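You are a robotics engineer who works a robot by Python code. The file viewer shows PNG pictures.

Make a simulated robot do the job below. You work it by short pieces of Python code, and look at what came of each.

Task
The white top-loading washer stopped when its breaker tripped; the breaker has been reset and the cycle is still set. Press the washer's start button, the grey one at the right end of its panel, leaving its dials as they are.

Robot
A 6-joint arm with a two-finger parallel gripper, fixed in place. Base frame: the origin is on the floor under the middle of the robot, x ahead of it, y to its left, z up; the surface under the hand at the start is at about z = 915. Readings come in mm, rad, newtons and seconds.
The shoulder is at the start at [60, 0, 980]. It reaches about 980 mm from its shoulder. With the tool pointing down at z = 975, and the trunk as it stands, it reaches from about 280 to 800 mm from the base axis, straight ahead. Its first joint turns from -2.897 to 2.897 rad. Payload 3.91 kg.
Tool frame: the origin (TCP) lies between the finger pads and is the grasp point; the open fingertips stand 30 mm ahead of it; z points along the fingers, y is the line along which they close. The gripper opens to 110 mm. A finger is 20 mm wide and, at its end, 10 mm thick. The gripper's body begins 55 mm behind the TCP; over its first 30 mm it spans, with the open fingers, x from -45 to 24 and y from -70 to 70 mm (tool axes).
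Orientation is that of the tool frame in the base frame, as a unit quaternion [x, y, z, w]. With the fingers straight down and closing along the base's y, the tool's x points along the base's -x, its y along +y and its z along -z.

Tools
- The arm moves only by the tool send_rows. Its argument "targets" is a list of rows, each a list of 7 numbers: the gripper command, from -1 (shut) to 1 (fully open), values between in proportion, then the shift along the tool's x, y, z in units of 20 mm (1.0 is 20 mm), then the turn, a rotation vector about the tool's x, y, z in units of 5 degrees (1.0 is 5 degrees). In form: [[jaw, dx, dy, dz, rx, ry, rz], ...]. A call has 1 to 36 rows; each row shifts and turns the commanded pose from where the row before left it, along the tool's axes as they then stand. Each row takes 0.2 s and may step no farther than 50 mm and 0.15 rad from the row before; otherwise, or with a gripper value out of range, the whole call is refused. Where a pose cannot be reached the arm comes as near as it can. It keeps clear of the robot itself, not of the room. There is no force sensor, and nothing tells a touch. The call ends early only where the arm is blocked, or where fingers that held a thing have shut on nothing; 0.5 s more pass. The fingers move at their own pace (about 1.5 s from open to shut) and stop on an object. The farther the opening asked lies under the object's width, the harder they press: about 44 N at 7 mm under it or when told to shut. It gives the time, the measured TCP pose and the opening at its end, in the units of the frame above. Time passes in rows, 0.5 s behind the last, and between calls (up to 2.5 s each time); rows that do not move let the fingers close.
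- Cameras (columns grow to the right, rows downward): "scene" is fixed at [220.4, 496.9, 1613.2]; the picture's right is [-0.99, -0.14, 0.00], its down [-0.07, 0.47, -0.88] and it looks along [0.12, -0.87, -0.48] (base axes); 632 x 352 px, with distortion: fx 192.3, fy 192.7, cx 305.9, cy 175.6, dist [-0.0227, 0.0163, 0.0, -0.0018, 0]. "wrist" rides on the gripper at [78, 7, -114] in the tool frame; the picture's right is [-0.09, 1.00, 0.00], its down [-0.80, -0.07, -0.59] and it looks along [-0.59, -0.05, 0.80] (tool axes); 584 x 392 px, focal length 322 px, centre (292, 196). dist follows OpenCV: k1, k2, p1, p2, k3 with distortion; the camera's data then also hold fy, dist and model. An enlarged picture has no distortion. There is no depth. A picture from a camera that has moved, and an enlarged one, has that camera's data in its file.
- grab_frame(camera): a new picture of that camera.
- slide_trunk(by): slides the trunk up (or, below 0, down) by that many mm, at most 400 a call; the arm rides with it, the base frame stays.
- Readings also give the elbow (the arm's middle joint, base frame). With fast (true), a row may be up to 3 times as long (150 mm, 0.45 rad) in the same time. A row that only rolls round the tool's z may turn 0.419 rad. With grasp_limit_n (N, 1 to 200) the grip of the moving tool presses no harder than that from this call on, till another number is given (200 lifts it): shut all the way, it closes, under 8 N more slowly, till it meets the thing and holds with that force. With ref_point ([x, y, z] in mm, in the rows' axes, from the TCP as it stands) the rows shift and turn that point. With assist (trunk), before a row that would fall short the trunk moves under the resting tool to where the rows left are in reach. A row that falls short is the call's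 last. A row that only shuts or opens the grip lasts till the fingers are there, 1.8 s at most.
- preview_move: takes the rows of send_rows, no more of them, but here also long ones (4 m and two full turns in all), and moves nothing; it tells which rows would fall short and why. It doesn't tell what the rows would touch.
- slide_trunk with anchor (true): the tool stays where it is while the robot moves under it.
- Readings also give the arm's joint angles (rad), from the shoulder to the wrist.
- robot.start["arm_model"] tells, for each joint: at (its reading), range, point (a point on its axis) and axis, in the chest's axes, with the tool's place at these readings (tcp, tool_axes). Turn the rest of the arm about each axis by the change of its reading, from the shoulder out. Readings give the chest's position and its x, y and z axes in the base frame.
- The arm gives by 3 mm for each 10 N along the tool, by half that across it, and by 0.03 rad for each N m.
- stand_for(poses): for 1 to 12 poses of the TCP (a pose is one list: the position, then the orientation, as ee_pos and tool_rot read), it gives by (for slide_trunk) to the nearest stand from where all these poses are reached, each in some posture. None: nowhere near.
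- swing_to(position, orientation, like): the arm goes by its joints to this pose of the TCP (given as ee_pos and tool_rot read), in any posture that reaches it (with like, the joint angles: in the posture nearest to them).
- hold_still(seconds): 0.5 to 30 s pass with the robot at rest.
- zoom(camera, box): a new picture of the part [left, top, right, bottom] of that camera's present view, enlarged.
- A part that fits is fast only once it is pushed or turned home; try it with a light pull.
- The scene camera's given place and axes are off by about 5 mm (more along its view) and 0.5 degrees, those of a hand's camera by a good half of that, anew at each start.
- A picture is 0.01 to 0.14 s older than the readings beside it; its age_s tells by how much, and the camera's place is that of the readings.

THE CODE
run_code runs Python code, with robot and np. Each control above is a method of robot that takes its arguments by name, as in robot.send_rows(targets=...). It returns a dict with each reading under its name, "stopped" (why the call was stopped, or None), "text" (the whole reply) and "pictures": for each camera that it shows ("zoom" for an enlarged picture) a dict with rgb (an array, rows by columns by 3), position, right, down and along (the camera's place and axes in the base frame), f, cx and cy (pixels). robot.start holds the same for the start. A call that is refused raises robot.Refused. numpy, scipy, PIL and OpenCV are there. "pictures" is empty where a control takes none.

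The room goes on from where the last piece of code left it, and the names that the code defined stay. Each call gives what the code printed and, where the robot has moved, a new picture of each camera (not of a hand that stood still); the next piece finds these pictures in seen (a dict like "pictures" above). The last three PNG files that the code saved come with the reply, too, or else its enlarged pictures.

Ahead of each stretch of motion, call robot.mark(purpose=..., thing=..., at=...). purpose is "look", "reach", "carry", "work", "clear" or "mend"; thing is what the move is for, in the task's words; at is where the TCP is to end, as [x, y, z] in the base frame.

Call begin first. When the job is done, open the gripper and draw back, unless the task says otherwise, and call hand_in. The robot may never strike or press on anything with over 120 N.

Request:
begin()

```text
The code runs in /workdir/runs/start0.
time_s: 0.0
ee_pos: [433.3, -80.2, 1361.8]
tool_rot: [0.0, 1.0, 0.0, 0.0]
grip_width: 110.1
joint angles: [0.213, 0.052, 0.0, 1.096, 0.0, 1.995, -0.211]
elbow: [115.4, -14.0, 1375.9]
trunk travel left (down, up): [-405.0, 205.0]
chest position: [1.2, -0.1, 983.1]
chest axes: [[1.0, -0.0002, -0.0005], [0.0002, 1.0, -0.0002], [0.0005, 0.0002, 1.0]]
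at 0 s; pictures: scene, wrist
```

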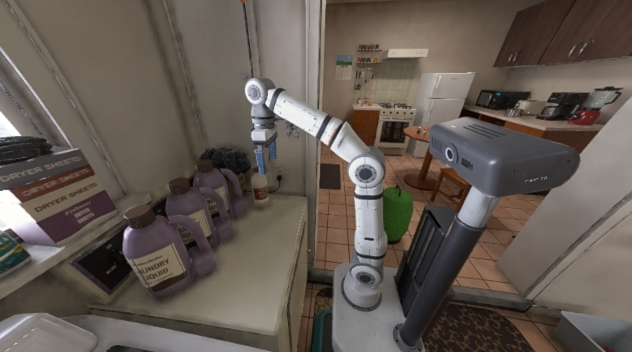

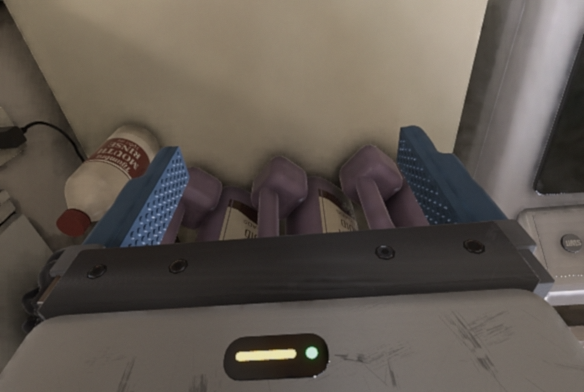

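```python
print({k:v for k,v in robot.start.items() if k!='pictures'})
for k,p in robot.start['pictures'].items():
    print(k,{a:b for a,b in p.items() if a!='rgb'})
z=robot.zoom(camera='scene',box=[0,120,320,352])
z2=robot.zoom(camera='scene',box=[50,160,210,310])
z3=robot.zoom(camera='scene',box=[0,260,200,352])
```

```text
{'stopped': None, 'text': 'time_s: 0.0\nee_pos: [433.3, -80.2, 1361.8]\ntool_rot: [0.0, 1.0, 0.0, 0.0]\ngrip_width: 110.1\njoint angles: [0.213, 0.052, 0.0, 1.096, 0.0, 1.995, -0.211]\nelbow: [115.4, -14.0, 1375.9]\ntrunk travel left (down, up): [-405.0, 205.0]\nchest position: [1.2, -0.1, 983.1]\nchest axes: [[1.0, -0.0002, -0.0005], [0.0002, 1.0, -0.0002], [0.0005, 0.0002, 1.0]]', 'time_s': 0.0, 'ee_pos': [433.3, -80.2, 1361.8], 'tool_rot': [0.0, 1.0, 0.0, 0.0], 'grip_width': 110.1, 'joint angles': [0.213, 0.052, 0.0, 1.096, 0.0, 1.995, -0.211], 'elbow': [115.4, -14.0, 1375.9], 'trunk travel left (down, up)': [-405.0, 205.0], 'chest position': [1.2, -0.1, 983.1], 'chest axes': [[1.0, -0.0002, -0.0005], [0.0002, 1.0, -0.0002], [0.0005, 0.0002, 1.0]], 'arm_model': {'at': [0.21206, 0.05184, 0.0, 1.09537, 0.0, 1.99456, -0.21188], 'range': [[-2.86234, 2.86234], [-1.46608, 2.05949], [0.0, 0.0], [0.03491, 2.56563], [-2.86234, 2.86234], [-2.00713, 2.00713], [-3.00197, 3.00197]], 'point': [[59.6, -0.1, -162.7], [59.5, -0.2, -2.7], [65.5, -1.5, 117.2], [116.5, -12.6, 394.8], [206.8, -32.0, 478.0], [430.9, -80.3, 581.6], [431.0, -80.3, 511.6]], 'axis': [[0.0005, 0.0002, -1.0], [0.2105, 0.9776, 0.0003], [0.0, 0.0, 0.0], [0.2105, 0.9776, 0.0003], [0.891, -0.1919, 0.4115], [0.2105, 0.9776, 0.0002], [0.0004, 0.0001, -1.0]], 'slides': [False, False, False, False, False, False, False], 'tcp': [431.0, -80.3, 376.6], 'tool_axes': [[-1.0, 0.0002, -0.0004], [0.0002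, 1.0, 0.0001], [0.0004, 0.0001, -1.0]]}}
scene {'position': array([ 220.4,  496.9, 1613.2]), 'right': array([-0.9905, -0.1375,  0.    ]), 'down': array([-0.0658,  0.4736, -0.8783]), 'along': array([ 0.1208, -0.8699, -0.4782]), 'f': 192.3, 'cx': 305.9, 'cy': 175.6, 'fy': 192.7, 'dist': array([-0.0227,  0.0163,  0.    , -0.0018,  0.    ]), 'model': 'radial', 'age_s': 0.11}
wrist {'position': array([ 354.9,  -72.6, 1475.8]), 'right': array([ 8.890e-02,  9.961e-01, -6.000e-04]), 'down': array([ 0.8019, -0.0713,  0.5932]), 'along': array([ 0.5908, -0.0533, -0.805 ]), 'f': 322.0, 'cx': 292.0, 'cy': 196.0, 'age_s': 0.129}
at 0 s; pictures: 002_zoom.png, 003_zoom.png, 004_zoom.png
```

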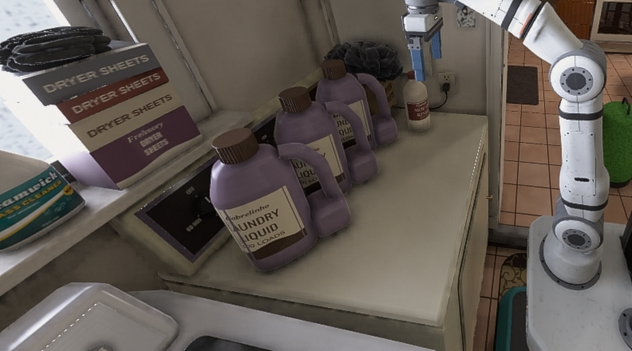

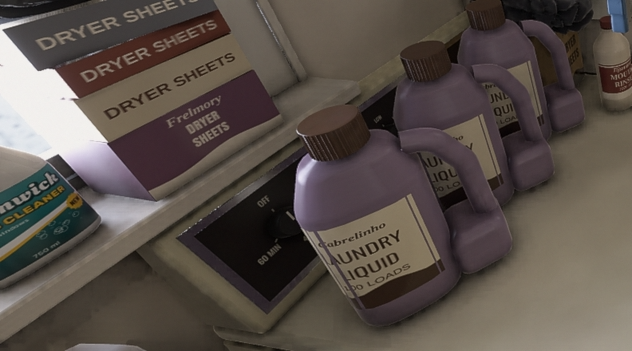

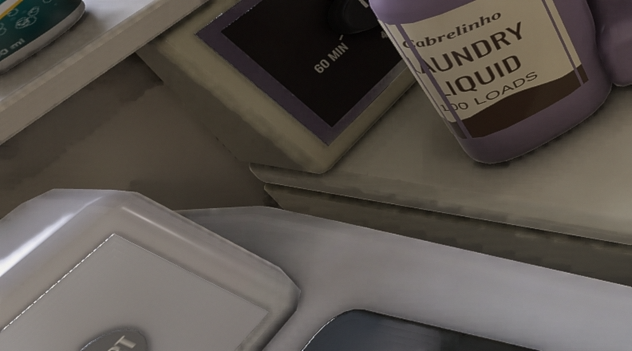

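```python
zw=robot.zoom(camera='wrist',box=[484,190,584,310])
zs=robot.zoom(camera='scene',box=[0,300,100,352])
zw2=robot.zoom(camera='wrist',box=[384,0,584,392])
for z in (zw,zs,zw2):
    p=z['pictures']['zoom']; print({a:b for a,b in p.items() if a!='rgb'},p['rgb'].shape)
```

```text
{'position': array([ 354.9,  -72.6, 1475.8]), 'right': array([ 8.890e-02,  9.961e-01, -6.000e-04]), 'down': array([ 0.8019, -0.0713,  0.5932]), 'along': array([ 0.5908, -0.0533, -0.805 ]), 'f': 1051.8, 'cx': -369.9, 'cy': 19.6, 'age_s': 0.129} (392, 584, 3)
{'position': array([ 220.4,  496.9, 1613.2]), 'right': array([-0.9905, -0.1375,  0.    ]), 'down': array([-0.0658,  0.4736, -0.8783]), 'along': array([ 0.1208, -0.8699, -0.4782]), 'f': 1221.8, 'cx': 1871.0, 'cy': -745.8, 'age_s': 0.11} (351, 632, 3)
{'position': array([ 354.9,  -72.6, 1475.8]), 'right': array([ 8.890e-02,  9.961e-01, -6.000e-04]), 'down': array([ 0.8019, -0.0713,  0.5932]), 'along': array([ 0.5908, -0.0533, -0.805 ]), 'f': 322.0, 'cx': 292.0, 'cy': 196.0, 'age_s': 0.129} (392, 584, 3)
at 0 s; pictures: 005_zoom.png, 006_zoom.png, 007_zoom.png
```

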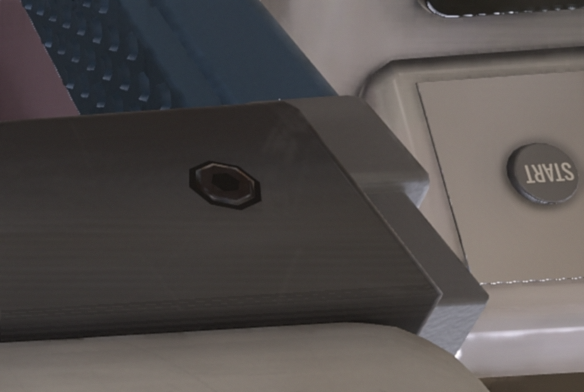

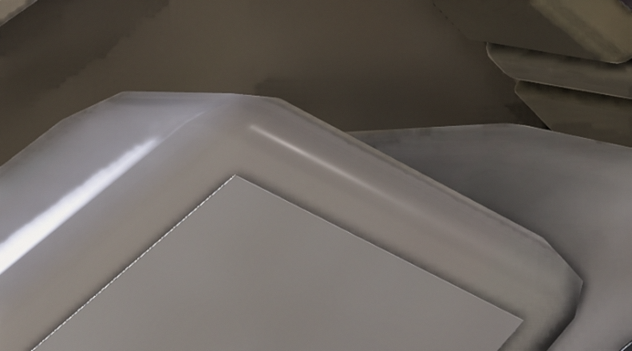

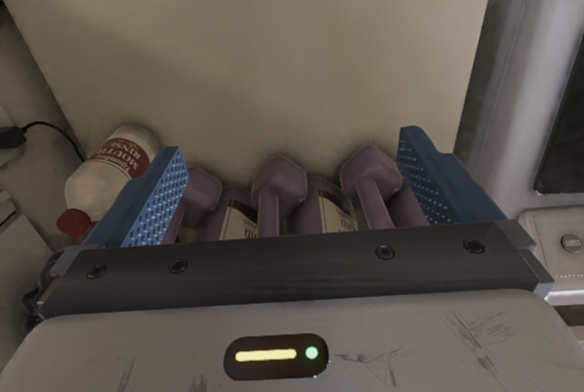

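```python
from PIL import Image
p=z3['pictures']['zoom']; print({a:b for a,b in p.items() if a!='rgb'},p['rgb'].shape)
zs2=robot.zoom(camera='scene',box=[0,282,126,352])
p=zs2['pictures']['zoom']; print({a:b for a,b in p.items() if a!='rgb'},p['rgb'].shape)
zw3=robot.zoom(camera='wrist',box=[487,212,584,277])
p=zw3['pictures']['zoom']; print({a:b for a,b in p.items() if a!='rgb'},p['rgb'].shape)
def big(p,name,box=None,s=2):
    im=Image.fromarray(np.asarray(p['rgb']).astype(np.uint8))
    if box: im=im.crop(box)
    im.resize((im.width*s,im.height*s),Image.BICUBIC).save(name)
big(zs2['pictures']['zoom'],'a.png');big(zw3['pictures']['zoom'],'b.png');big(z3['pictures']['zoom'],'c.png')
```

```text
{'position': array([ 220.4,  496.9, 1613.2]), 'right': array([-0.9905, -0.1375,  0.    ]), 'down': array([-0.0658,  0.4736, -0.8783]), 'along': array([ 0.1208, -0.8699, -0.4782]), 'f': 656.6, 'cx': 993.1, 'cy': -261.2, 'age_s': 0.11} (351, 632, 3)
{'position': array([ 220.4,  496.9, 1613.2]), 'right': array([-0.9905, -0.1375,  0.    ]), 'down': array([-0.0658,  0.4736, -0.8783]), 'along': array([ 0.1208, -0.8699, -0.4782]), 'f': 921.4, 'cx': 1434.7, 'cy': -483.2, 'age_s': 0.11} (351, 632, 3)
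{'position': array([ 354.9,  -72.6, 1475.8]), 'right': array([ 8.890e-02,  9.961e-01, -6.000e-04]), 'down': array([ 0.8019, -0.0713,  0.5932]), 'along': array([ 0.5908, -0.0533, -0.805 ]), 'f': 1938.5, 'cx': -1174.0, 'cy': -96.0, 'age_s': 0.129} (392, 584, 3)
at 0 s; pictures: a.png, b.png, c.png
```

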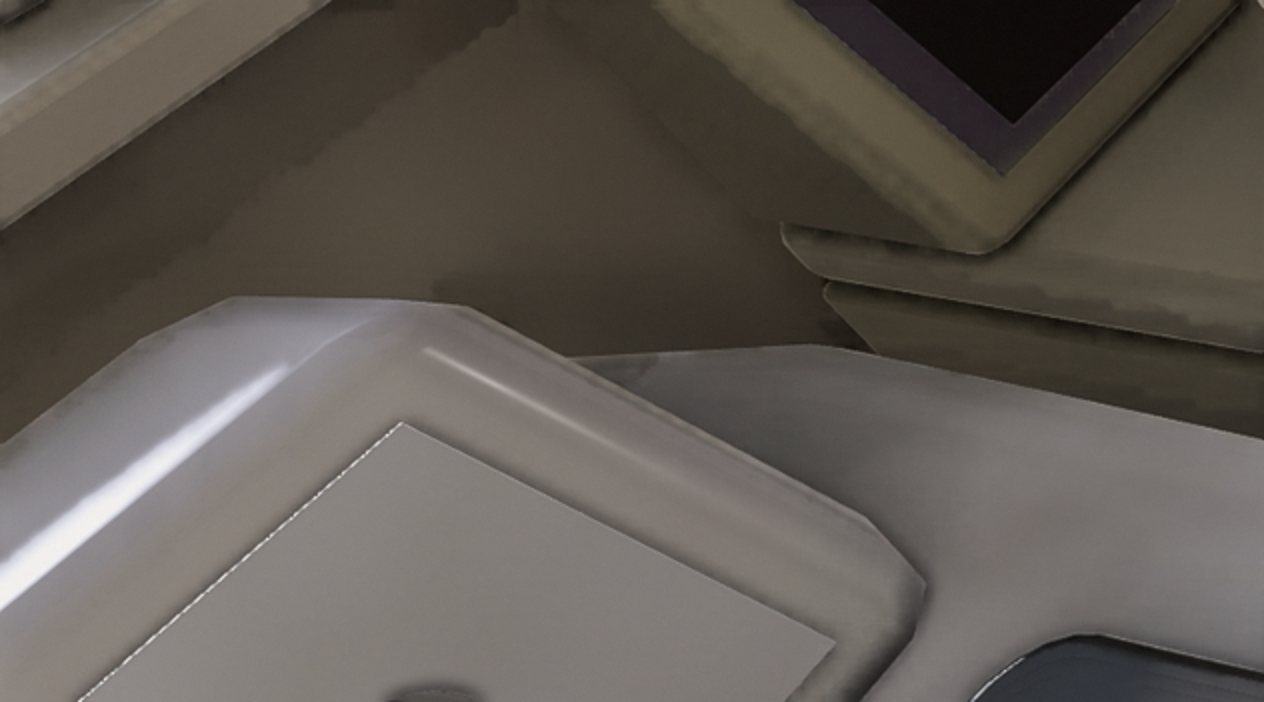

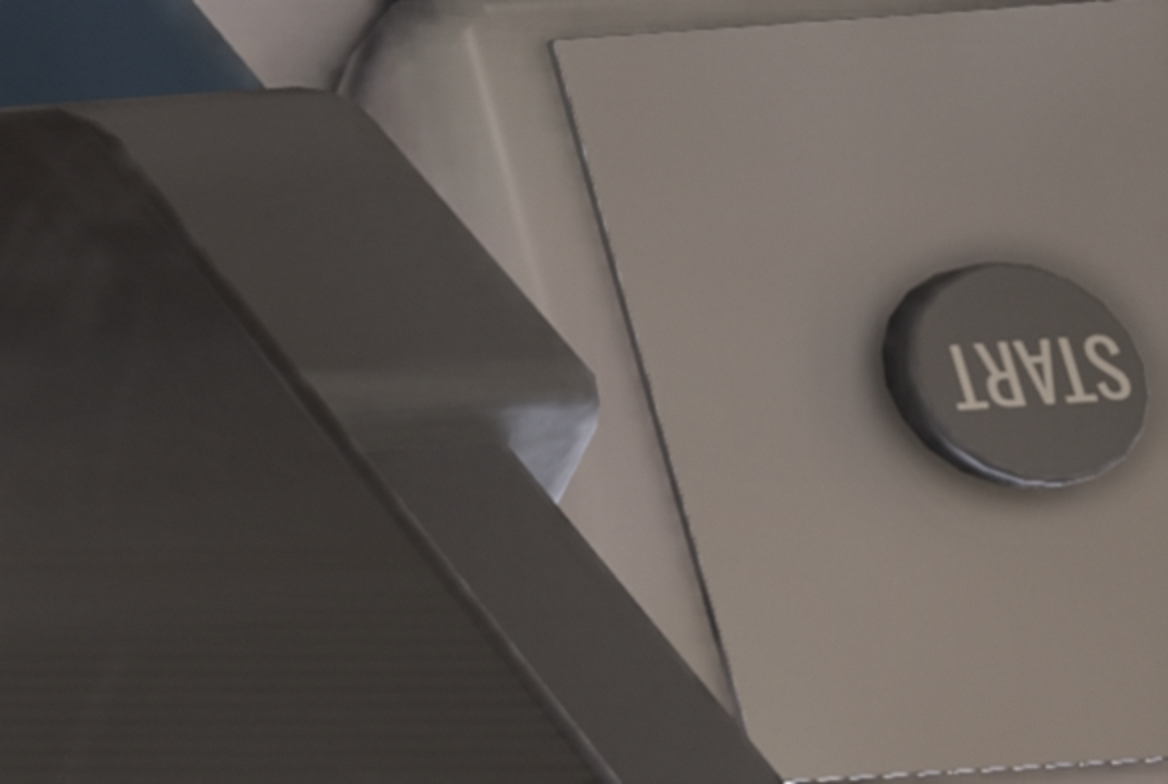

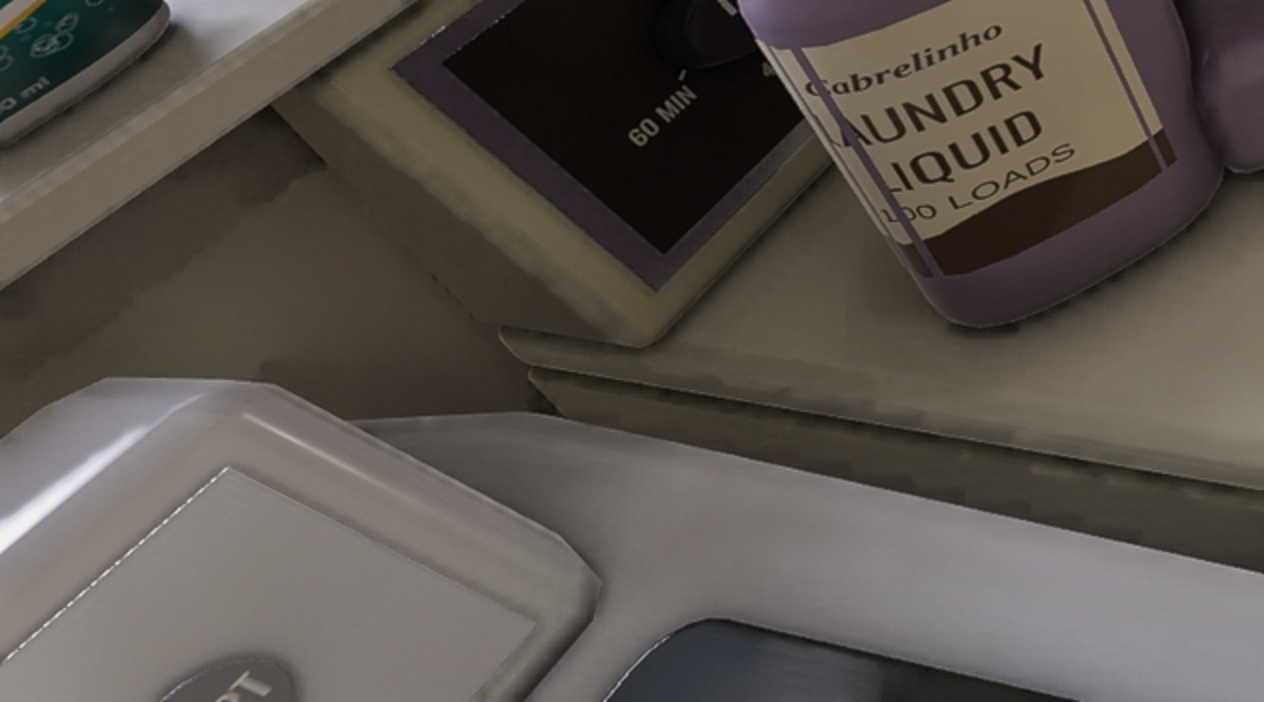

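```python
def ray(p,u,v):
    d=np.array(p['along'])+np.array(p['right'])*(u-p['cx'])/p['f']+np.array(p['down'])*(v-p['cy'])/p.get('fy',p['f'])
    return np.array(p['position'],float),d/np.linalg.norm(d)
def tri(*rs):
    A=np.zeros((3,3));b=np.zeros(3)
    for o,d in rs:
        M=np.eye(3)-np.outer(d,d);A+=M;b+=M@o
    x=np.linalg.solve(A,b)
    return x,[round(float(np.linalg.norm(np.cross(x-o,d))),2) for o,d in rs]
def proj(p,X):
    d=np.array(X)-np.array(p['position']);z=d@p['along']
    return np.array([p['cx']+p['f']*(d@p['right'])/z,p['cy']+p.get('fy',p['f'])*(d@p['down'])/z])
def hit(r,P,n):
    o,d=r;return o+d*((np.array(P)-o)@n)/(d@n)
np.set_printoptions(precision=3,suppress=True)
A=zs2['pictures']['zoom'];B=zw3['pictures']['zoom'];C=z3['pictures']['zoom']
lo=tri(ray(A,418,320.5),ray(B,277.5,21));hi=tri(ray(A,201,211),ray(B,377.5,392.5))
T=tri(ray(C,122.5,337.5),ray(B,486,203.5));T2=tri(ray(C,134,347),ray(B,478,172.5))
print(lo,hi,T,T2,sep='\n')
s=hi[0]-lo[0];print(s,np.degrees(np.arctan2(s[2],np.hypot(s[0],s[1]))))
up=np.array([0,0,1.])
for p,a,b,z in [(A,(201,211),(40,350),hi[0][2]),(B,(277.5,21),(550,1),lo[0][2]),(B,(393,391),(583,379.5),hi[0][2])]:
    e=hit(ray(p,*b),[0,0,z],up)-hit(ray(p,*a),[0,0,z],up);print(e/np.linalg.norm(e))
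n=np.cross(s,[0,1,0]);n/=np.linalg.norm(n);print(n)
print(hit(ray(B,515,187),T[0],n),hit(ray(B,456,183),T[0],n),hit(ray(B,574,192),T[0],n))
```

```text
(array([ 785.749,  347.822, 1005.4  ]), [0.37, 0.37])
(array([ 854.827,  347.571, 1095.967]), [0.22, 0.22])
(array([ 814.853,  386.292, 1060.245]), [0.27, 0.27])
(array([ 810.144,  387.632, 1051.833]), [0.37, 0.37])
[69.078 -0.25  90.567] 52.66582078068732
[0.005 1.    0.   ]
[-0.011  1.     0.   ]
[-0.008  1.     0.   ]
[-0.795  0.     0.606]
[ 812.38   395.865 1057.003] [ 811.016  379.457 1055.216] [ 813.915  412.103 1059.015]
at 0 s; pictures: none, as the robot has not moved
```

```python
from scipy.spatial.transform import Rotation as Rot, Slerp
Z2=z2['pictures']['zoom'];W=robot.start['pictures']['wrist']
b0=hit(ray(Z2,375,326),[0,0,915],up);b1=hit(ray(Z2,455,288),[0,0,915],up);print('bottle foot',b0,b1)
for y in (b0[1]-30,b0[1]-60):
    print('cap',hit(ray(Z2,328,118),[0,y,0],np.array([0,1.,0])),'handle',hit(ray(Z2,470,155),[0,y,0],np.array([0,1.,0])))
# sill edge: line along y seen in both cameras
def flat(r):
    o,d=r;o=o*[1,0,1];d=d*[1,0,1];return o,d/np.linalg.norm(d)
print('sill',tri(flat(ray(C,0,143)),flat(ray(W,575,324))))
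print('washer lid corner',tri(ray(C,335,317),ray(W,538,192)))
btn=np.array([812.4,395.9,1057.0]);zt=-n
Rg=np.column_stack([np.cross([0,1,0],zt),[0,1,0],zt]);Rg=Rot.from_matrix(Rg);print(Rg.as_quat())
P0=np.array(robot.start['ee_pos']);R0=Rot.from_quat(robot.start['tool_rot'])
pre=btn+n*(30+65)
def mkrows(P,R,poses,jaw):
    rows=[]
    for i,(p,r) in enumerate(poses):
        d=R.inv().apply(p-P)/20;w=np.degrees((R.inv()*r).as_rotvec())/5
        rows.append([float(jaw if np.isscalar(jaw) else jaw[i]),*map(float,d),*map(float,w)]);P,R=p,r
    return rows
c1=P0+[30,250,0];c2=pre+n*170
ts=np.linspace(0,1,400)[:,None]
cur=(1-ts)**3*P0+3*ts*(1-ts)**2*c1+3*ts**2*(1-ts)*c2+ts**3*pre
L=np.r_[0,np.cumsum(np.linalg.norm(np.diff(cur,axis=0),axis=1))]
N=24;sl=Slerp([0,1],Rot.concatenate([R0,Rg]));poses=[]
for i in range(1,N+1):
    t=i/N;u=3*t*t-2*t**3
    poses.append((np.array([np.interp(u*L[-1],L,cur[:,k]) for k in range(3)]),sl(u)))
print(np.array([p for p,_ in poses]).round())
rows=mkrows(P0,R0,poses,-1)
print(robot.preview_move(targets=rows+[[-1,0,0,1,0,0,0]]*4)['text'])
print(robot.stand_for(poses=[[*map(float,pre),*map(float,Rg.as_quat())],[*map(float,btn+n*20),*map(float,Rg.as_quat())]])['text'])
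```

```text
bottle foot [783.975 191.101 915.   ] [704.127 121.17  915.   ]
cap [ 715.735  161.101 1290.096] handle [ 551.935  161.101 1255.807]
cap [ 759.988  131.101 1261.23 ] handle [ 581.554  131.101 1223.878]
sill (array([1091.225,    0.   , 1051.076]), [0.0, 0.0])
washer lid corner (array([ 735.999,  342.734, 1000.121]), [1.12, 1.12])
[0.    0.896 0.    0.444]
[[ 434.  -77. 1362.]
 [ 435.  -67. 1362.]
 [ 437.  -52. 1361.]
 [ 441.  -32. 1360.]
 [ 445.   -7. 1358.]
 [ 452.   21. 1354.]
 [ 460.   53. 1349.]
 [ 470.   86. 1341.]
 [ 482.  121. 1332.]
 [ 496.  156. 1320.]
 [ 512.  191. 1306.]
 [ 530.  225. 1291.]
 [ 549.  257. 1274.]
 [ 570.  287. 1255.]
 [ 592.  314. 1236.]
 [ 614.  338. 1216.]
 [ 637.  357. 1196.]
 [ 659.  372. 1178.]
 [ 680.  383. 1160.]
 [ 699.  390. 1145.]
 [ 714.  394. 1132.]
 [ 727.  395. 1123.]
 [ 734.  396. 1117.]
 [ 737.  396. 1115.]]
every row is in reach
by: 200.0
at 0 s; pictures: scene, wrist
```

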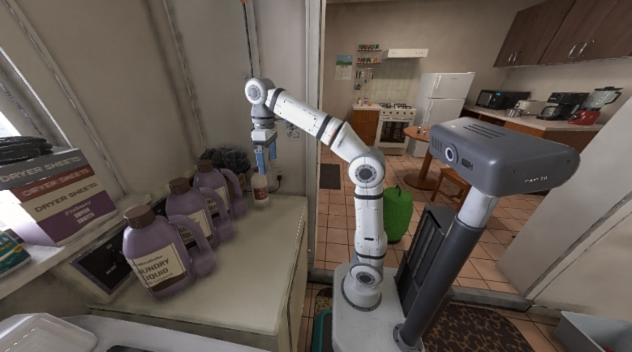

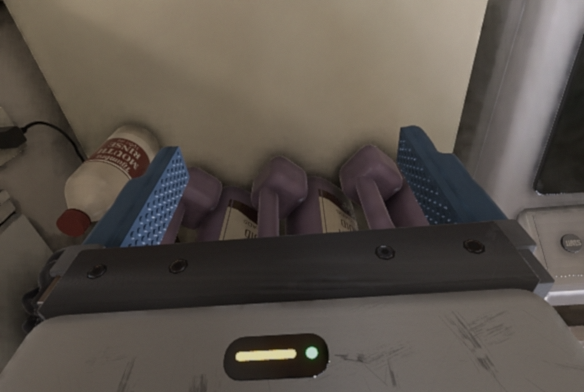

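```python
from scipy.optimize import least_squares
M=robot.start['arm_model'];ch=np.array(robot.start['chest position'])
def fk(q):
    R=Rot.identity();t=np.zeros(3);pts=[]
    for i in range(7):
        a=np.array(M['axis'][i]);p=np.array(M['point'][i]);pts.append(R.apply(p)+t+ch)
        if not a.any(): continue
        r=Rot.from_rotvec(a*(q[i]-M['at'][i]));t=t+R.apply(p-r.apply(p));R=R*r
    return R.apply(M['tcp'])+t+ch,R*Rot.from_matrix(np.array(M['tool_axes']).T),pts
def ik(P,R,q):
    def f(x):
        p,r,_=fk(x);return np.r_[p-P,300*(r*R.inv()).as_rotvec(),x[2]]
    return least_squares(f,q).x
q=np.array(M['at'])
for p,r in poses[1::2]+[(btn+n*30,Rg),(btn+n*15,Rg)]:
    q=ik(p,r,q);pts=fk(q)[2];print(q.round(2),pts[3].round(),pts[5].round())
print('handle foot',tri(ray(Z2,487,232),ray(W,368,165)))
print('handle',tri(ray(Z2,487,205),ray(W,367,187)))
zz=robot.zoom(camera='wrist',box=[434,290,584,392])
zz2=robot.zoom(camera='scene',box=[80,220,400,352])
```

```text
[ 0.18  0.05  0.    1.1   0.    1.98 -0.18] [ 116.  -10. 1378.] [ 431.  -67. 1567.]
[ 0.08  0.02  0.    1.14  0.01  1.92 -0.08] [ 105.   -4. 1380.] [ 427.  -32. 1565.]
[-0.06 -0.01 -0.    1.19 -0.01  1.82  0.06] [  95.    2. 1381.] [ 422.   21. 1557.]
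[-0.24 -0.01  0.    1.24 -0.06  1.68  0.22] [  95.    8. 1381.] [ 421.   86. 1540.]
[-0.4   0.03  0.    1.27 -0.13  1.52  0.39] [ 107.   20. 1379.] [ 427.  156. 1513.]
[-0.54  0.11 -0.    1.29 -0.23  1.35  0.54] [ 131.   42. 1374.] [ 439.  225. 1475.]
[-0.63  0.22  0.    1.28 -0.35  1.18  0.68] [ 162.   73. 1362.] [ 459.  287. 1427.]
[-0.67  0.35  0.    1.24 -0.47  1.04  0.81] [ 195.  107. 1343.] [ 485.  337. 1375.]
[-0.69  0.47  0.    1.19 -0.59  0.92  0.91] [ 228.  136. 1319.] [ 515.  372. 1324.]
[-0.68  0.58 -0.    1.14 -0.69  0.83  1.  ] [ 255.  157. 1295.] [ 544.  390. 1280.]
[-0.66  0.65  0.    1.1  -0.77  0.77  1.06] [ 274.  167. 1277.] [ 566.  395. 1250.]
[-0.66  0.67  0.    1.09 -0.79  0.75  1.08] [ 281.  169. 1271.] [ 574.  396. 1239.]
[-0.61  0.82 -0.    0.92 -0.75  0.73  1.01] [ 322.  183. 1225.] [ 626.  396. 1200.]
[-0.6   0.86 -0.    0.87 -0.74  0.73  0.99] [ 331.  186. 1212.] [ 637.  396. 1190.]
handle foot (array([685.029,  43.076, 950.704]), [3.9, 3.9])
handle (array([ 686.402,   29.944, 1006.493]), [4.02, 4.02])
at 0 s; pictures: 013_zoom.png, 014_zoom.png
```

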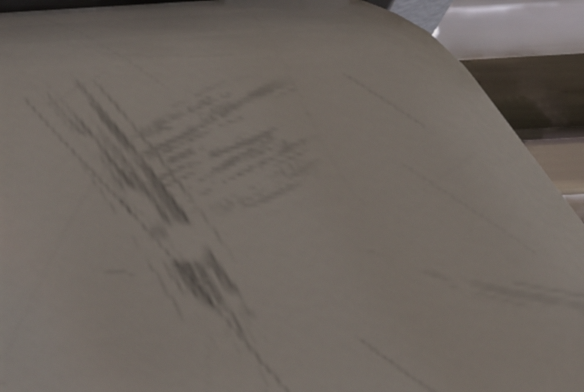

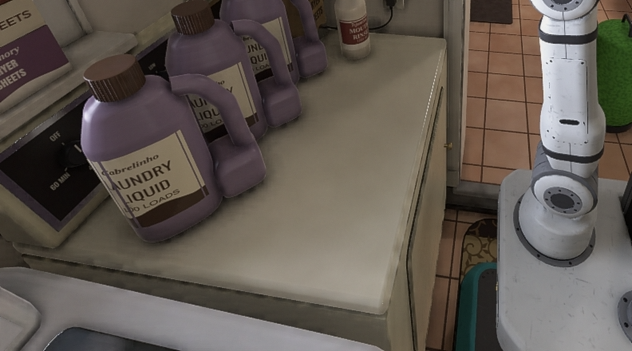

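```python
def leg(u0,u1,N):
    out=[]
    for i in range(1,N+1):
        t=i/N;u=u0+(u1-u0)*(0.4*t+0.6*(3*t*t-2*t**3))
        out.append((np.array([np.interp(u*L[-1],L,cur[:,k]) for k in range(3)]),sl(u)))
    return out
l1=leg(0,0.70,15)
robot.mark(purpose='reach',thing="washer's start button",at=[float(v) for v in l1[-1][0]])
r=robot.send_rows(targets=mkrows(P0,R0,l1,-1));print(r['text']);print(l1[-1][0],l1[-1][1].as_quat())
```

```text
time_s: 4.1
ee_pos: [599.1, 320.4, 1229.1]
tool_rot: [0.002, 0.949, -0.001, 0.315]
grip_width: 0.0
joint angles: [-0.658, 0.298, 0.0, 1.265, -0.429, 1.086, 0.768]
elbow: [178.9, 93.4, 1353.7]
joints allow a turn about the tool's z of: [2.094, -3.665]
trunk travel left (down, up): [-405.0, 205.0]
chest position: [1.3, 0.1, 983.1]
chest axes: [[1.0, 0.0, -0.0006], [0.0, 1.0, -0.0004], [0.0006, 0.0004, 1.0]]
[ 598.189  321.101 1230.302] [0.    0.949 0.    0.316]
at 4 s; pictures: scene, wrist
```

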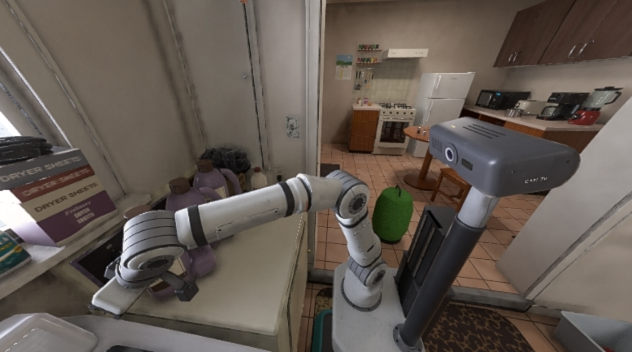

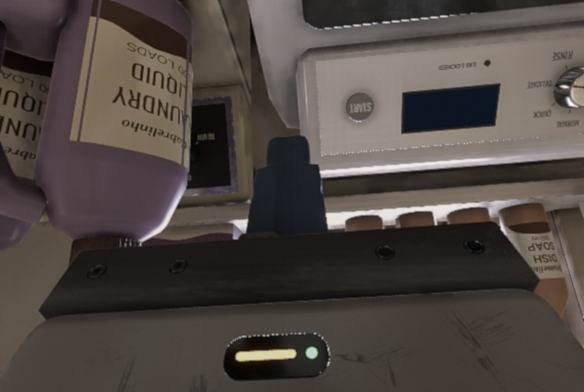

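```python
W1=seen['wrist'];print(proj(W1,btn),proj(W1,lo[0]),proj(W1,hi[0]))
D=robot.zoom(camera='wrist',box=[255,55,411,160])['pictures']['zoom']
E=robot.zoom(camera='wrist',box=[384,25,584,159])['pictures']['zoom']
big(D,'a.png');big(E,'b.png')
print(proj(D,btn)*2,proj(D,lo[0])*2,proj(D,hi[0])*2)
Pn=np.array(r['ee_pos']);Rn=Rot.from_quat(r['tool_rot'])
for t in ([10,-10,30],[10,10,30],[0,0,30]):print(t,proj(D,Pn+Rn.apply(t))*2)
```

```text
[360.783 103.613] [317.81   56.628] [322.771 151.066]
[791.325 363.053] [470.494  12.269] [507.531 717.327]
[10, -10, 30] [128.313 617.092]
[10, 10, 30] [431.819 592.473]
[0, 0, 30] [292.428 738.851]
at 4 s; pictures: a.png, b.png
```

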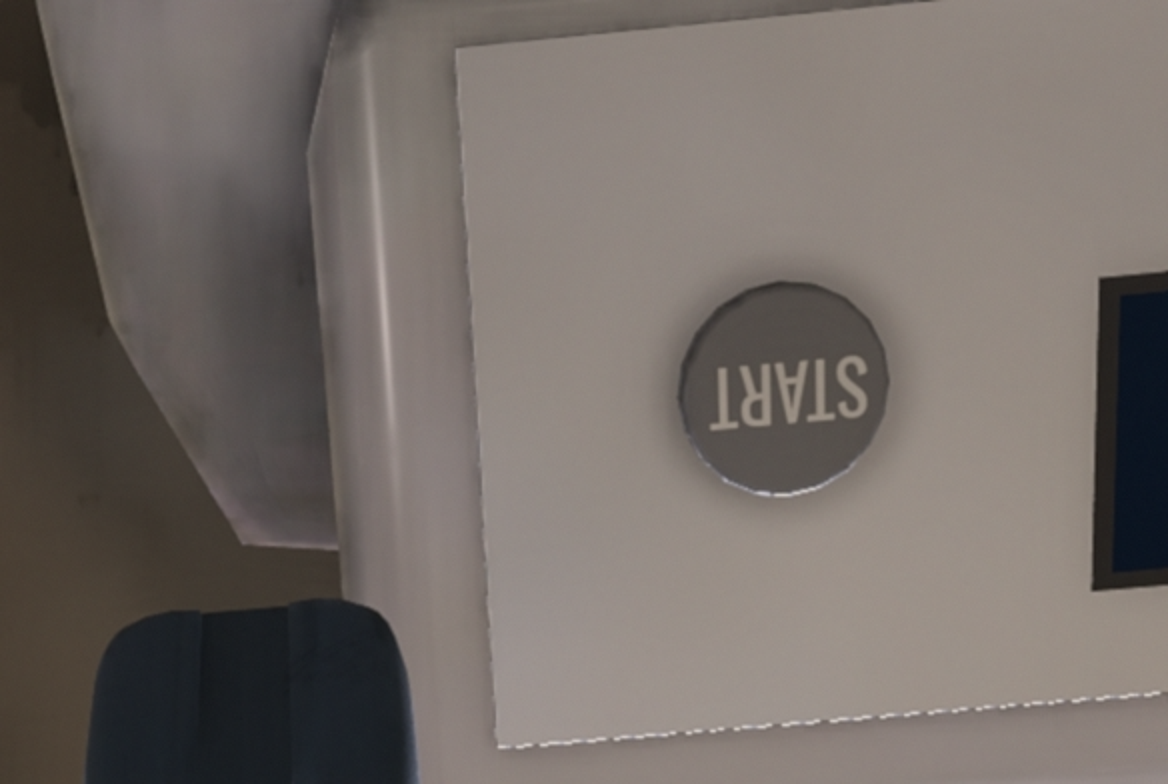

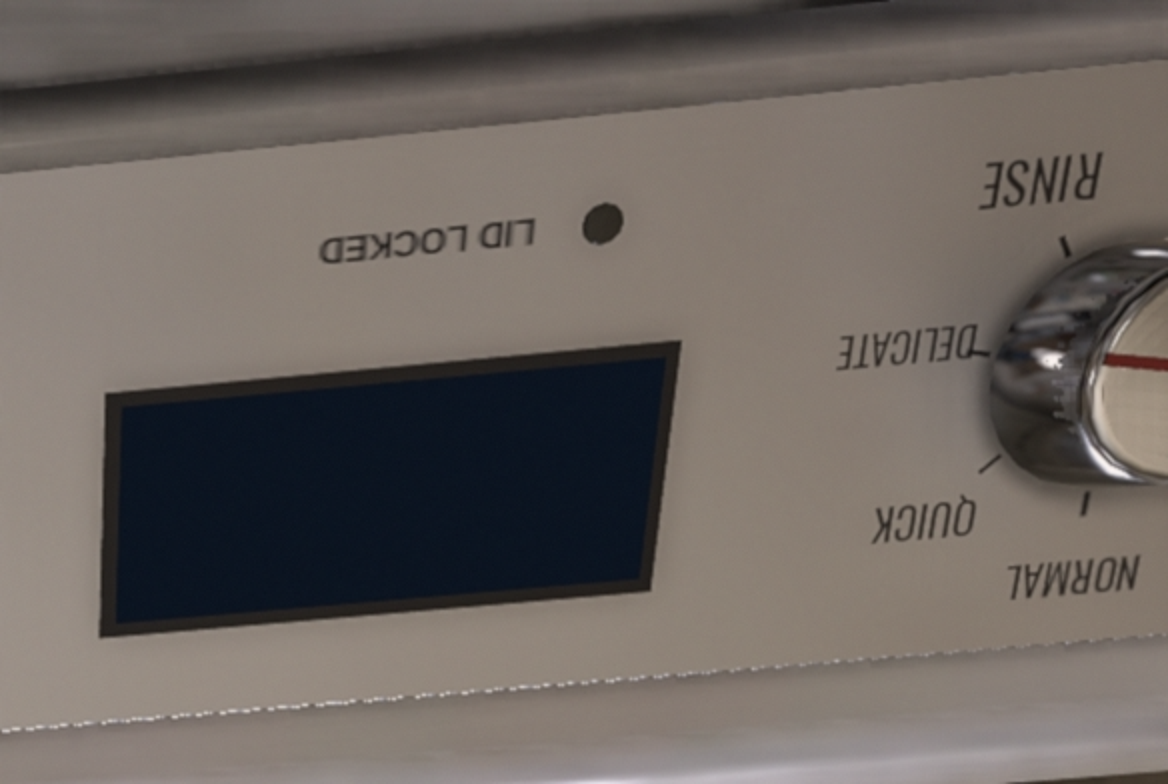

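```python
lo2=tri(ray(B,277.5,21),ray(D,228.5,24));hi2=tri(ray(B,377.5,392.5),ray(D,249,373.5));bt2=tri(ray(B,517,186.5),ray(D,393.5,196))
print(lo2,hi2,bt2)
s=hi2[0]-lo2[0];print(np.degrees(np.arctan2(s[2],s[0])))
dl=bt2[0]-btn;print(dl);assert np.linalg.norm(dl)<15
l2=leg(0.70,1.0,9);l2=[(p+dl*(i+1)/9,q_) for i,(p,q_) in enumerate(l2)]
robot.mark(purpose='reach',thing="washer's start button",at=[float(v) for v in l2[-1][0]])
r=robot.send_rows(targets=mkrows(*l1[-1],l2,-1));print(r['text']);print(l2[-1][0])
```

```text
(array([ 783.595,  344.714, 1011.15 ]), [2.0, 2.0]) (array([ 851.469,  344.696, 1100.981]), [1.92, 1.92]) (array([ 809.914,  393.71 , 1061.563]), [1.96, 1.96])
52.92596055506846
[-2.486 -2.19   4.563]
time_s: 6.5
ee_pos: [733.7, 393.2, 1117.6]
tool_rot: [0.002, 0.897, 0.0, 0.442]
grip_width: 0.0
joint angles: [-0.656, 0.653, 0.0, 1.112, -0.794, 0.745, 1.086]
elbow: [277.2, 166.2, 1275.1]
joints allow a turn about the tool's z of: [1.92, -4.014]
trunk travel left (down, up): [-405.0, 205.0]
chest position: [1.6, 0.2, 983.1]
chest axes: [[1.0, 0.0001, -0.001], [-0.0001, 1.0, -0.0005], [0.001, 0.0005, 1.0]]
[ 734.379  393.71  1119.177]
at 7 s; pictures: scene, wrist
```

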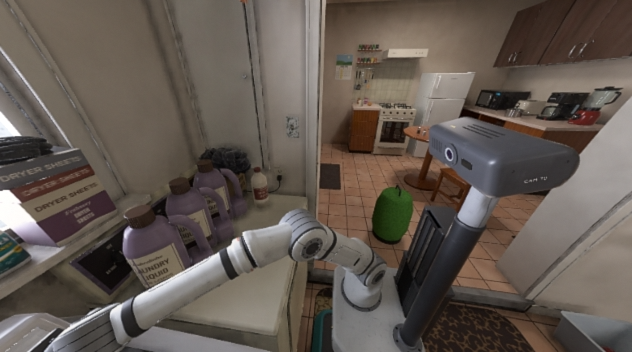

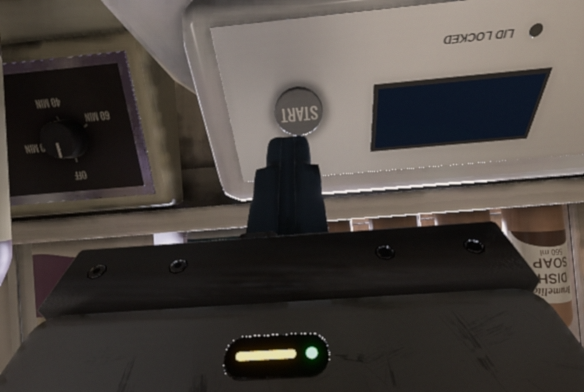

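```python
F=robot.zoom(camera='wrist',box=[240,75,360,156])['pictures']['zoom']
G=robot.zoom(camera='wrist',box=[180,15,460,203])['pictures']['zoom']
big(F,'a.png');big(G,'b.png')
Pn=np.array(r['ee_pos']);Rn=Rot.from_quat(r['tool_rot'])
print(proj(F,bt2[0])*2,proj(G,lo2[0])*2,proj(G,hi2[0])*2)
for t in ([10,0,30],[0,0,95]):print(t,proj(F,Pn+Rn.apply(t))*2)
```

```text
[498.482 327.447] [87.432 19.385] [237.196 678.814]
[10, 0, 30] [461.864 583.204]
[0, 0, 95] [485.996 298.008]
at 7 s; pictures: a.png, b.png
```

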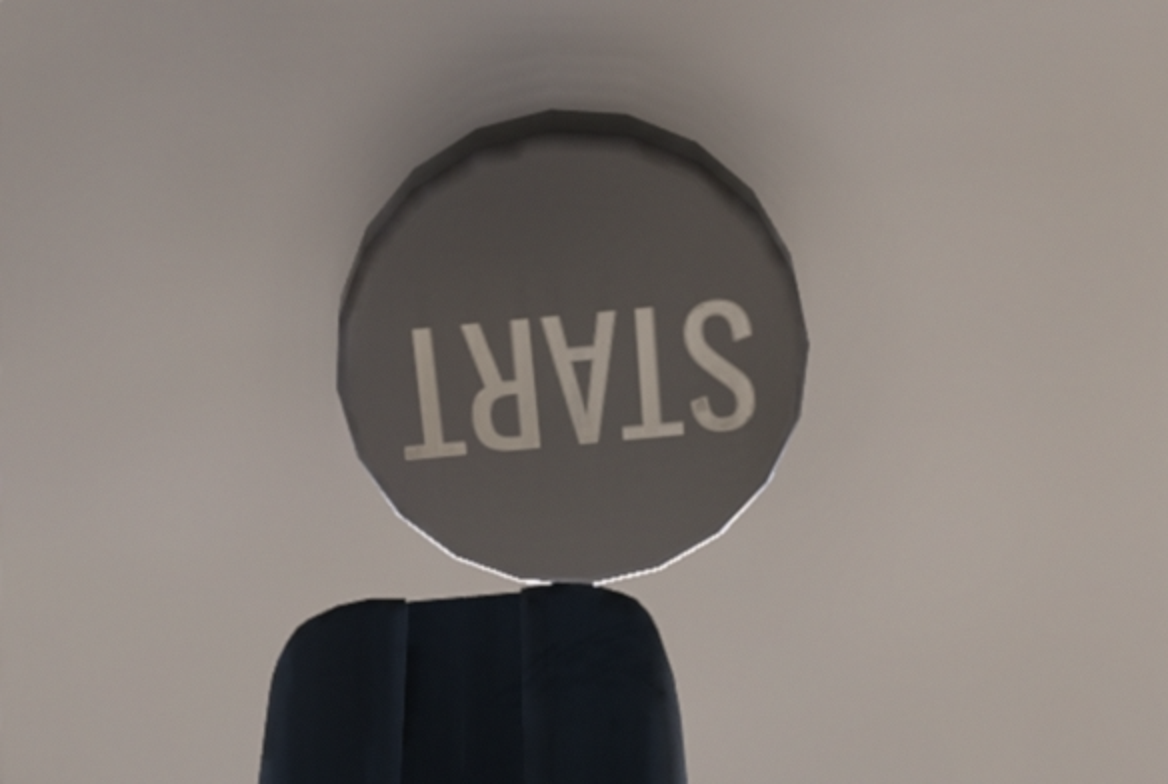

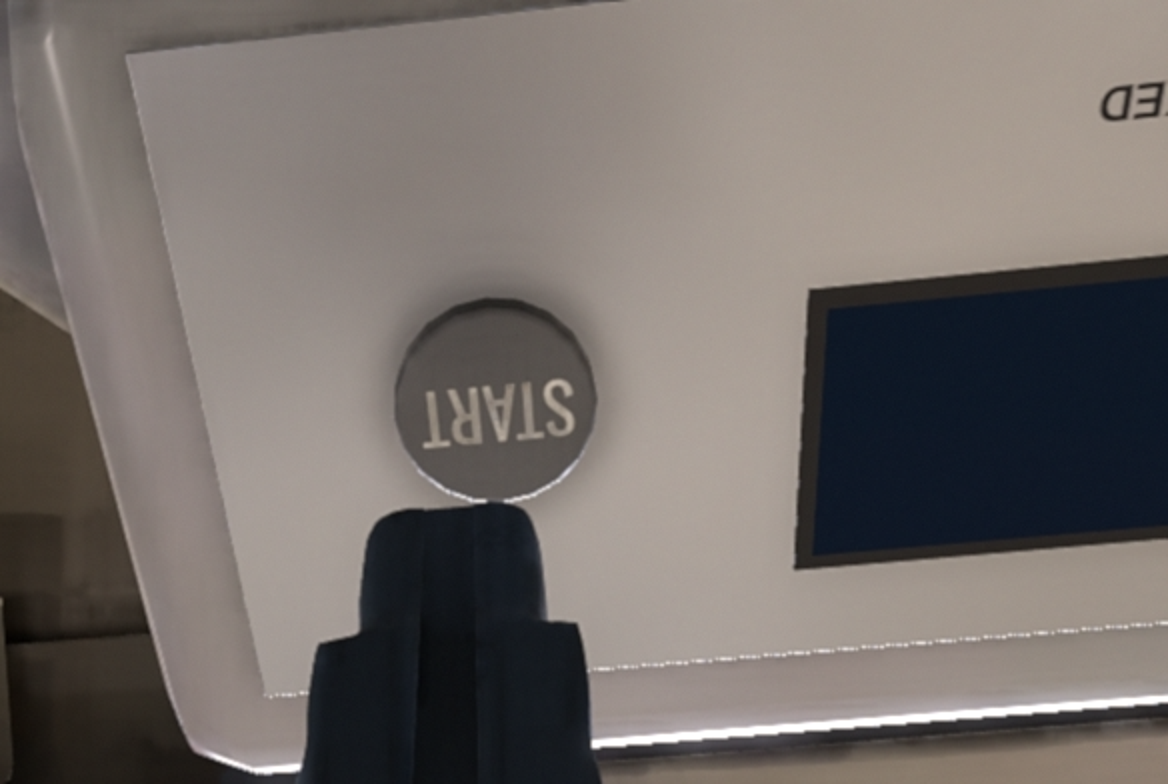

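```python
b3=tri(ray(D,393.5,196),ray(F,288.5,187));print(b3,Rn.inv().apply(b3[0]-Pn))
print(tri(ray(D,228.5,24),ray(G,64,27)),tri(ray(D,249,373.5),ray(G,133,348)))
# points: lo, hi, T bar centre, T stem foot, button centre, display corners
obs=[(0,A,0,(418,320.5)),(0,A,1,(201,211)),(0,C,2,(122.5,337.5)),(0,C,3,(134,347)),
(1,B,0,(277.5,21)),(1,B,1,(377.5,392.5)),(1,B,2,(486,203.5)),(1,B,3,(478,172.5)),(1,B,4,(517,186.5)),
(2,D,0,(228.5,24)),(2,D,1,(249,373.5)),(2,D,2,(362,213.5)),(2,D,3,(360.5,183.5)),(2,D,4,(393.5,196)),(2,D,5,(550,139)),(2,D,6,(546,295.5)),(2,E,7,(340.5,170.5)),(2,E,8,(325,295)),
(3,G,0,(64,27)),(3,G,1,(133,348)),(3,F,2,(217.5,225.5)),(3,F,3,(210.5,164)),(3,F,4,(288.5,187)),(3,G,5,(404.5,145)),(3,G,6,(397,285)),(3,seen['wrist'],7,(552.5,67.5)),(3,seen['wrist'],8,(529,138.5))]
X0=np.array([lo2[0],hi2[0],T[0],T2[0],bt2[0],[800,440,1030],[830,440,1070],[800,540,1030],[830,540,1070]])
def res(x):
    X=x[:27].reshape(9,3);ms=x[27:33];mw=x[33:39];pn=x[39:57].reshape(3,6);o=[]
    for v,p,i,uv in obs:
        e=ms if v==0 else mw+pn[v-1]
        c=np.array([p['right'],p['down'],p['along']])@(X[i]-p['position'])
        c=Rot.from_rotvec(e[3:]).apply(c-e[:3])
        o+=[(p['cx']+p['f']*c[0]/c[2]-uv[0])/1.,(p['cy']+p['f']*c[1]/c[2]-uv[1])/1.]
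    p=F;e=mw;c=np.array([p['right'],p['down'],p['along']])@(Pn+Rn.apply([9,0,30])-p['position']);c=Rot.from_rotvec(e[3:]).apply(c-e[:3])
    o+=[(p['cx']+p['f']*c[0]/c[2]-232)/4,(p['cy']+p['f']*c[1]/c[2]-297)/15]
    return np.r_[o,ms[:3]/4,ms[3:]/0.007,mw[:3]/2.5,mw[3:]/0.004,(pn[:,:3]/0.7).ravel(),(pn[:,3:]/0.002).ravel()]
sol=least_squares(res,np.r_[X0.ravel(),np.zeros(30)],x_scale='jac')
X=sol.x[:27].reshape(9,3);print(X,sol.cost,sol.x[27:].reshape(5,6))
cov=np.linalg.inv(sol.jac.T@sol.jac)[12:15,12:15];Rm=Rn.as_matrix()
print('tool frame',Rn.inv().apply(X-Pn),np.sqrt(np.diag(Rm.T@cov@Rm)))
```

```text
(array([ 813.853,  396.84 , 1062.818]), [2.39, 2.39]) [-5.38   3.831 96.929]
(array([ 791.228,  346.646, 1010.038]), [2.36, 2.36]) (array([ 854.594,  347.395, 1103.113]), [2.41, 2.41])
[[ 786.041  348.357 1013.534]
 [ 854.889  348.103 1103.835]
 [ 815.624  387.419 1067.629]
 [ 810.014  387.578 1060.305]
 [ 813.583  398.125 1063.585]
 [ 811.484  449.831 1049.132]
 [ 841.712  449.831 1089.921]
 [ 813.062  566.97  1048.311]
 [ 840.564  565.554 1090.132]] 12.199177855627118 [[-0.475 -2.111 -1.719 -0.002  0.002 -0.004]
 [-0.661  0.076 -2.767  0.003 -0.004 -0.004]
 [ 0.08   0.137 -0.091  0.001 -0.     0.   ]
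 [ 0.725  0.219  0.072  0.001 -0.002 -0.001]
 [-0.838 -0.408 -0.209 -0.001  0.002 -0.   ]]
tool frame [[ 50.471 -44.839 104.987]
 [-63.082 -44.686 104.565]
 [-10.308  -5.575  95.419]
 [ -1.082  -5.449  95.432]
 [ -5.82    5.116  96.245]
 [  7.106  56.789 103.295]
 [-43.655  56.969 102.414]
 [  7.216 173.931 104.84 ]
 [-42.708 172.688 101.17 ]] [1.572 0.886 2.272]
at 7 s; pictures: none, as the robot has not moved
```

```python
steps=[(-1.5,1.3,10),(-2.3,2.0,16),(-1.8,1.5,16),(0,0,12),(0,0,8),(0,0,5),(0,0,4),(0,0,3)]
tot=np.sum(steps,axis=0);goal=Pn+Rn.apply(tot)
robot.mark(purpose='work',thing="washer's start button",at=[float(v) for v in goal])
r2=robot.send_rows(targets=[[-1,a/20,b/20,c/20,0,0,0] for a,b,c in steps]);print(r2['text'])
print(tot,Rn.inv().apply(np.array(r2['ee_pos'])-Pn))
H=robot.zoom(camera='wrist',box=[200,80,380,200])
```

```text
time_s: 8.3
ee_pos: [791.4, 399.4, 1080.2]
tool_rot: [0.002, 0.896, 0.001, 0.443]
grip_width: 0.0
joint angles: [-0.611, 0.841, 0.0, 0.878, -0.733, 0.749, 0.99]
elbow: [325.4, 189.5, 1217.8]
joints allow a turn about the tool's z of: [1.92, -4.014]
trunk travel left (down, up): [-405.0, 205.0]
chest position: [-0.8, 0.2, 982.1]
chest axes: [[1.0, 0.0001, 0.0006], [-0.0001, 1.0, -0.0001], [-0.0006, 0.0001, 1.0]]
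[-5.6  4.8 74. ] [-5.475  6.341 68.53 ]
at 8 s; pictures: scene, wrist, 024_zoom.png
```

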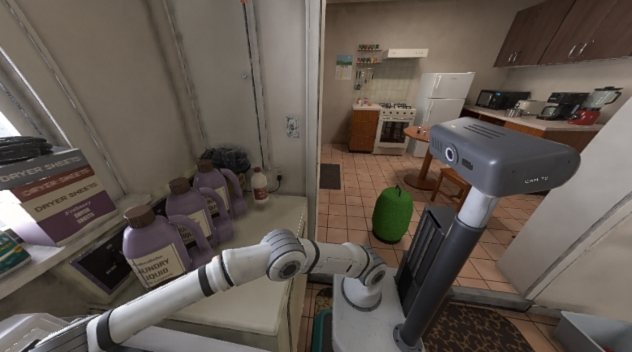

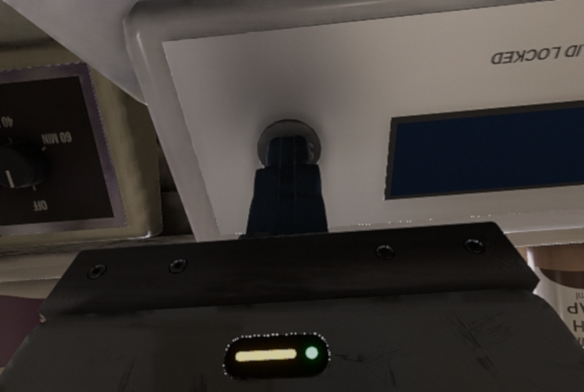

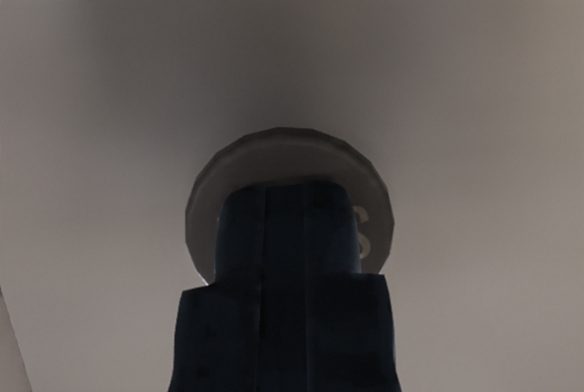

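```python
H=robot.zoom(camera='wrist',box=[242,110,339,175])['pictures']['zoom']
I=robot.zoom(camera='wrist',box=[150,25,470,240])['pictures']['zoom']
g=robot.grab_frame(camera='wrist');print(g['text'])
def bright(p,name,k):
    Image.fromarray(np.clip(np.asarray(p['rgb'])*float(k),0,255).astype(np.uint8)).resize((1168,784),Image.BICUBIC).save(name)
bright(H,'a.png',2);bright(I,'b.png',1.5);bright(g['pictures']['wrist'],'c.png',1.5)
```

```text
taken
at 8 s; pictures: a.png, b.png, c.png
```

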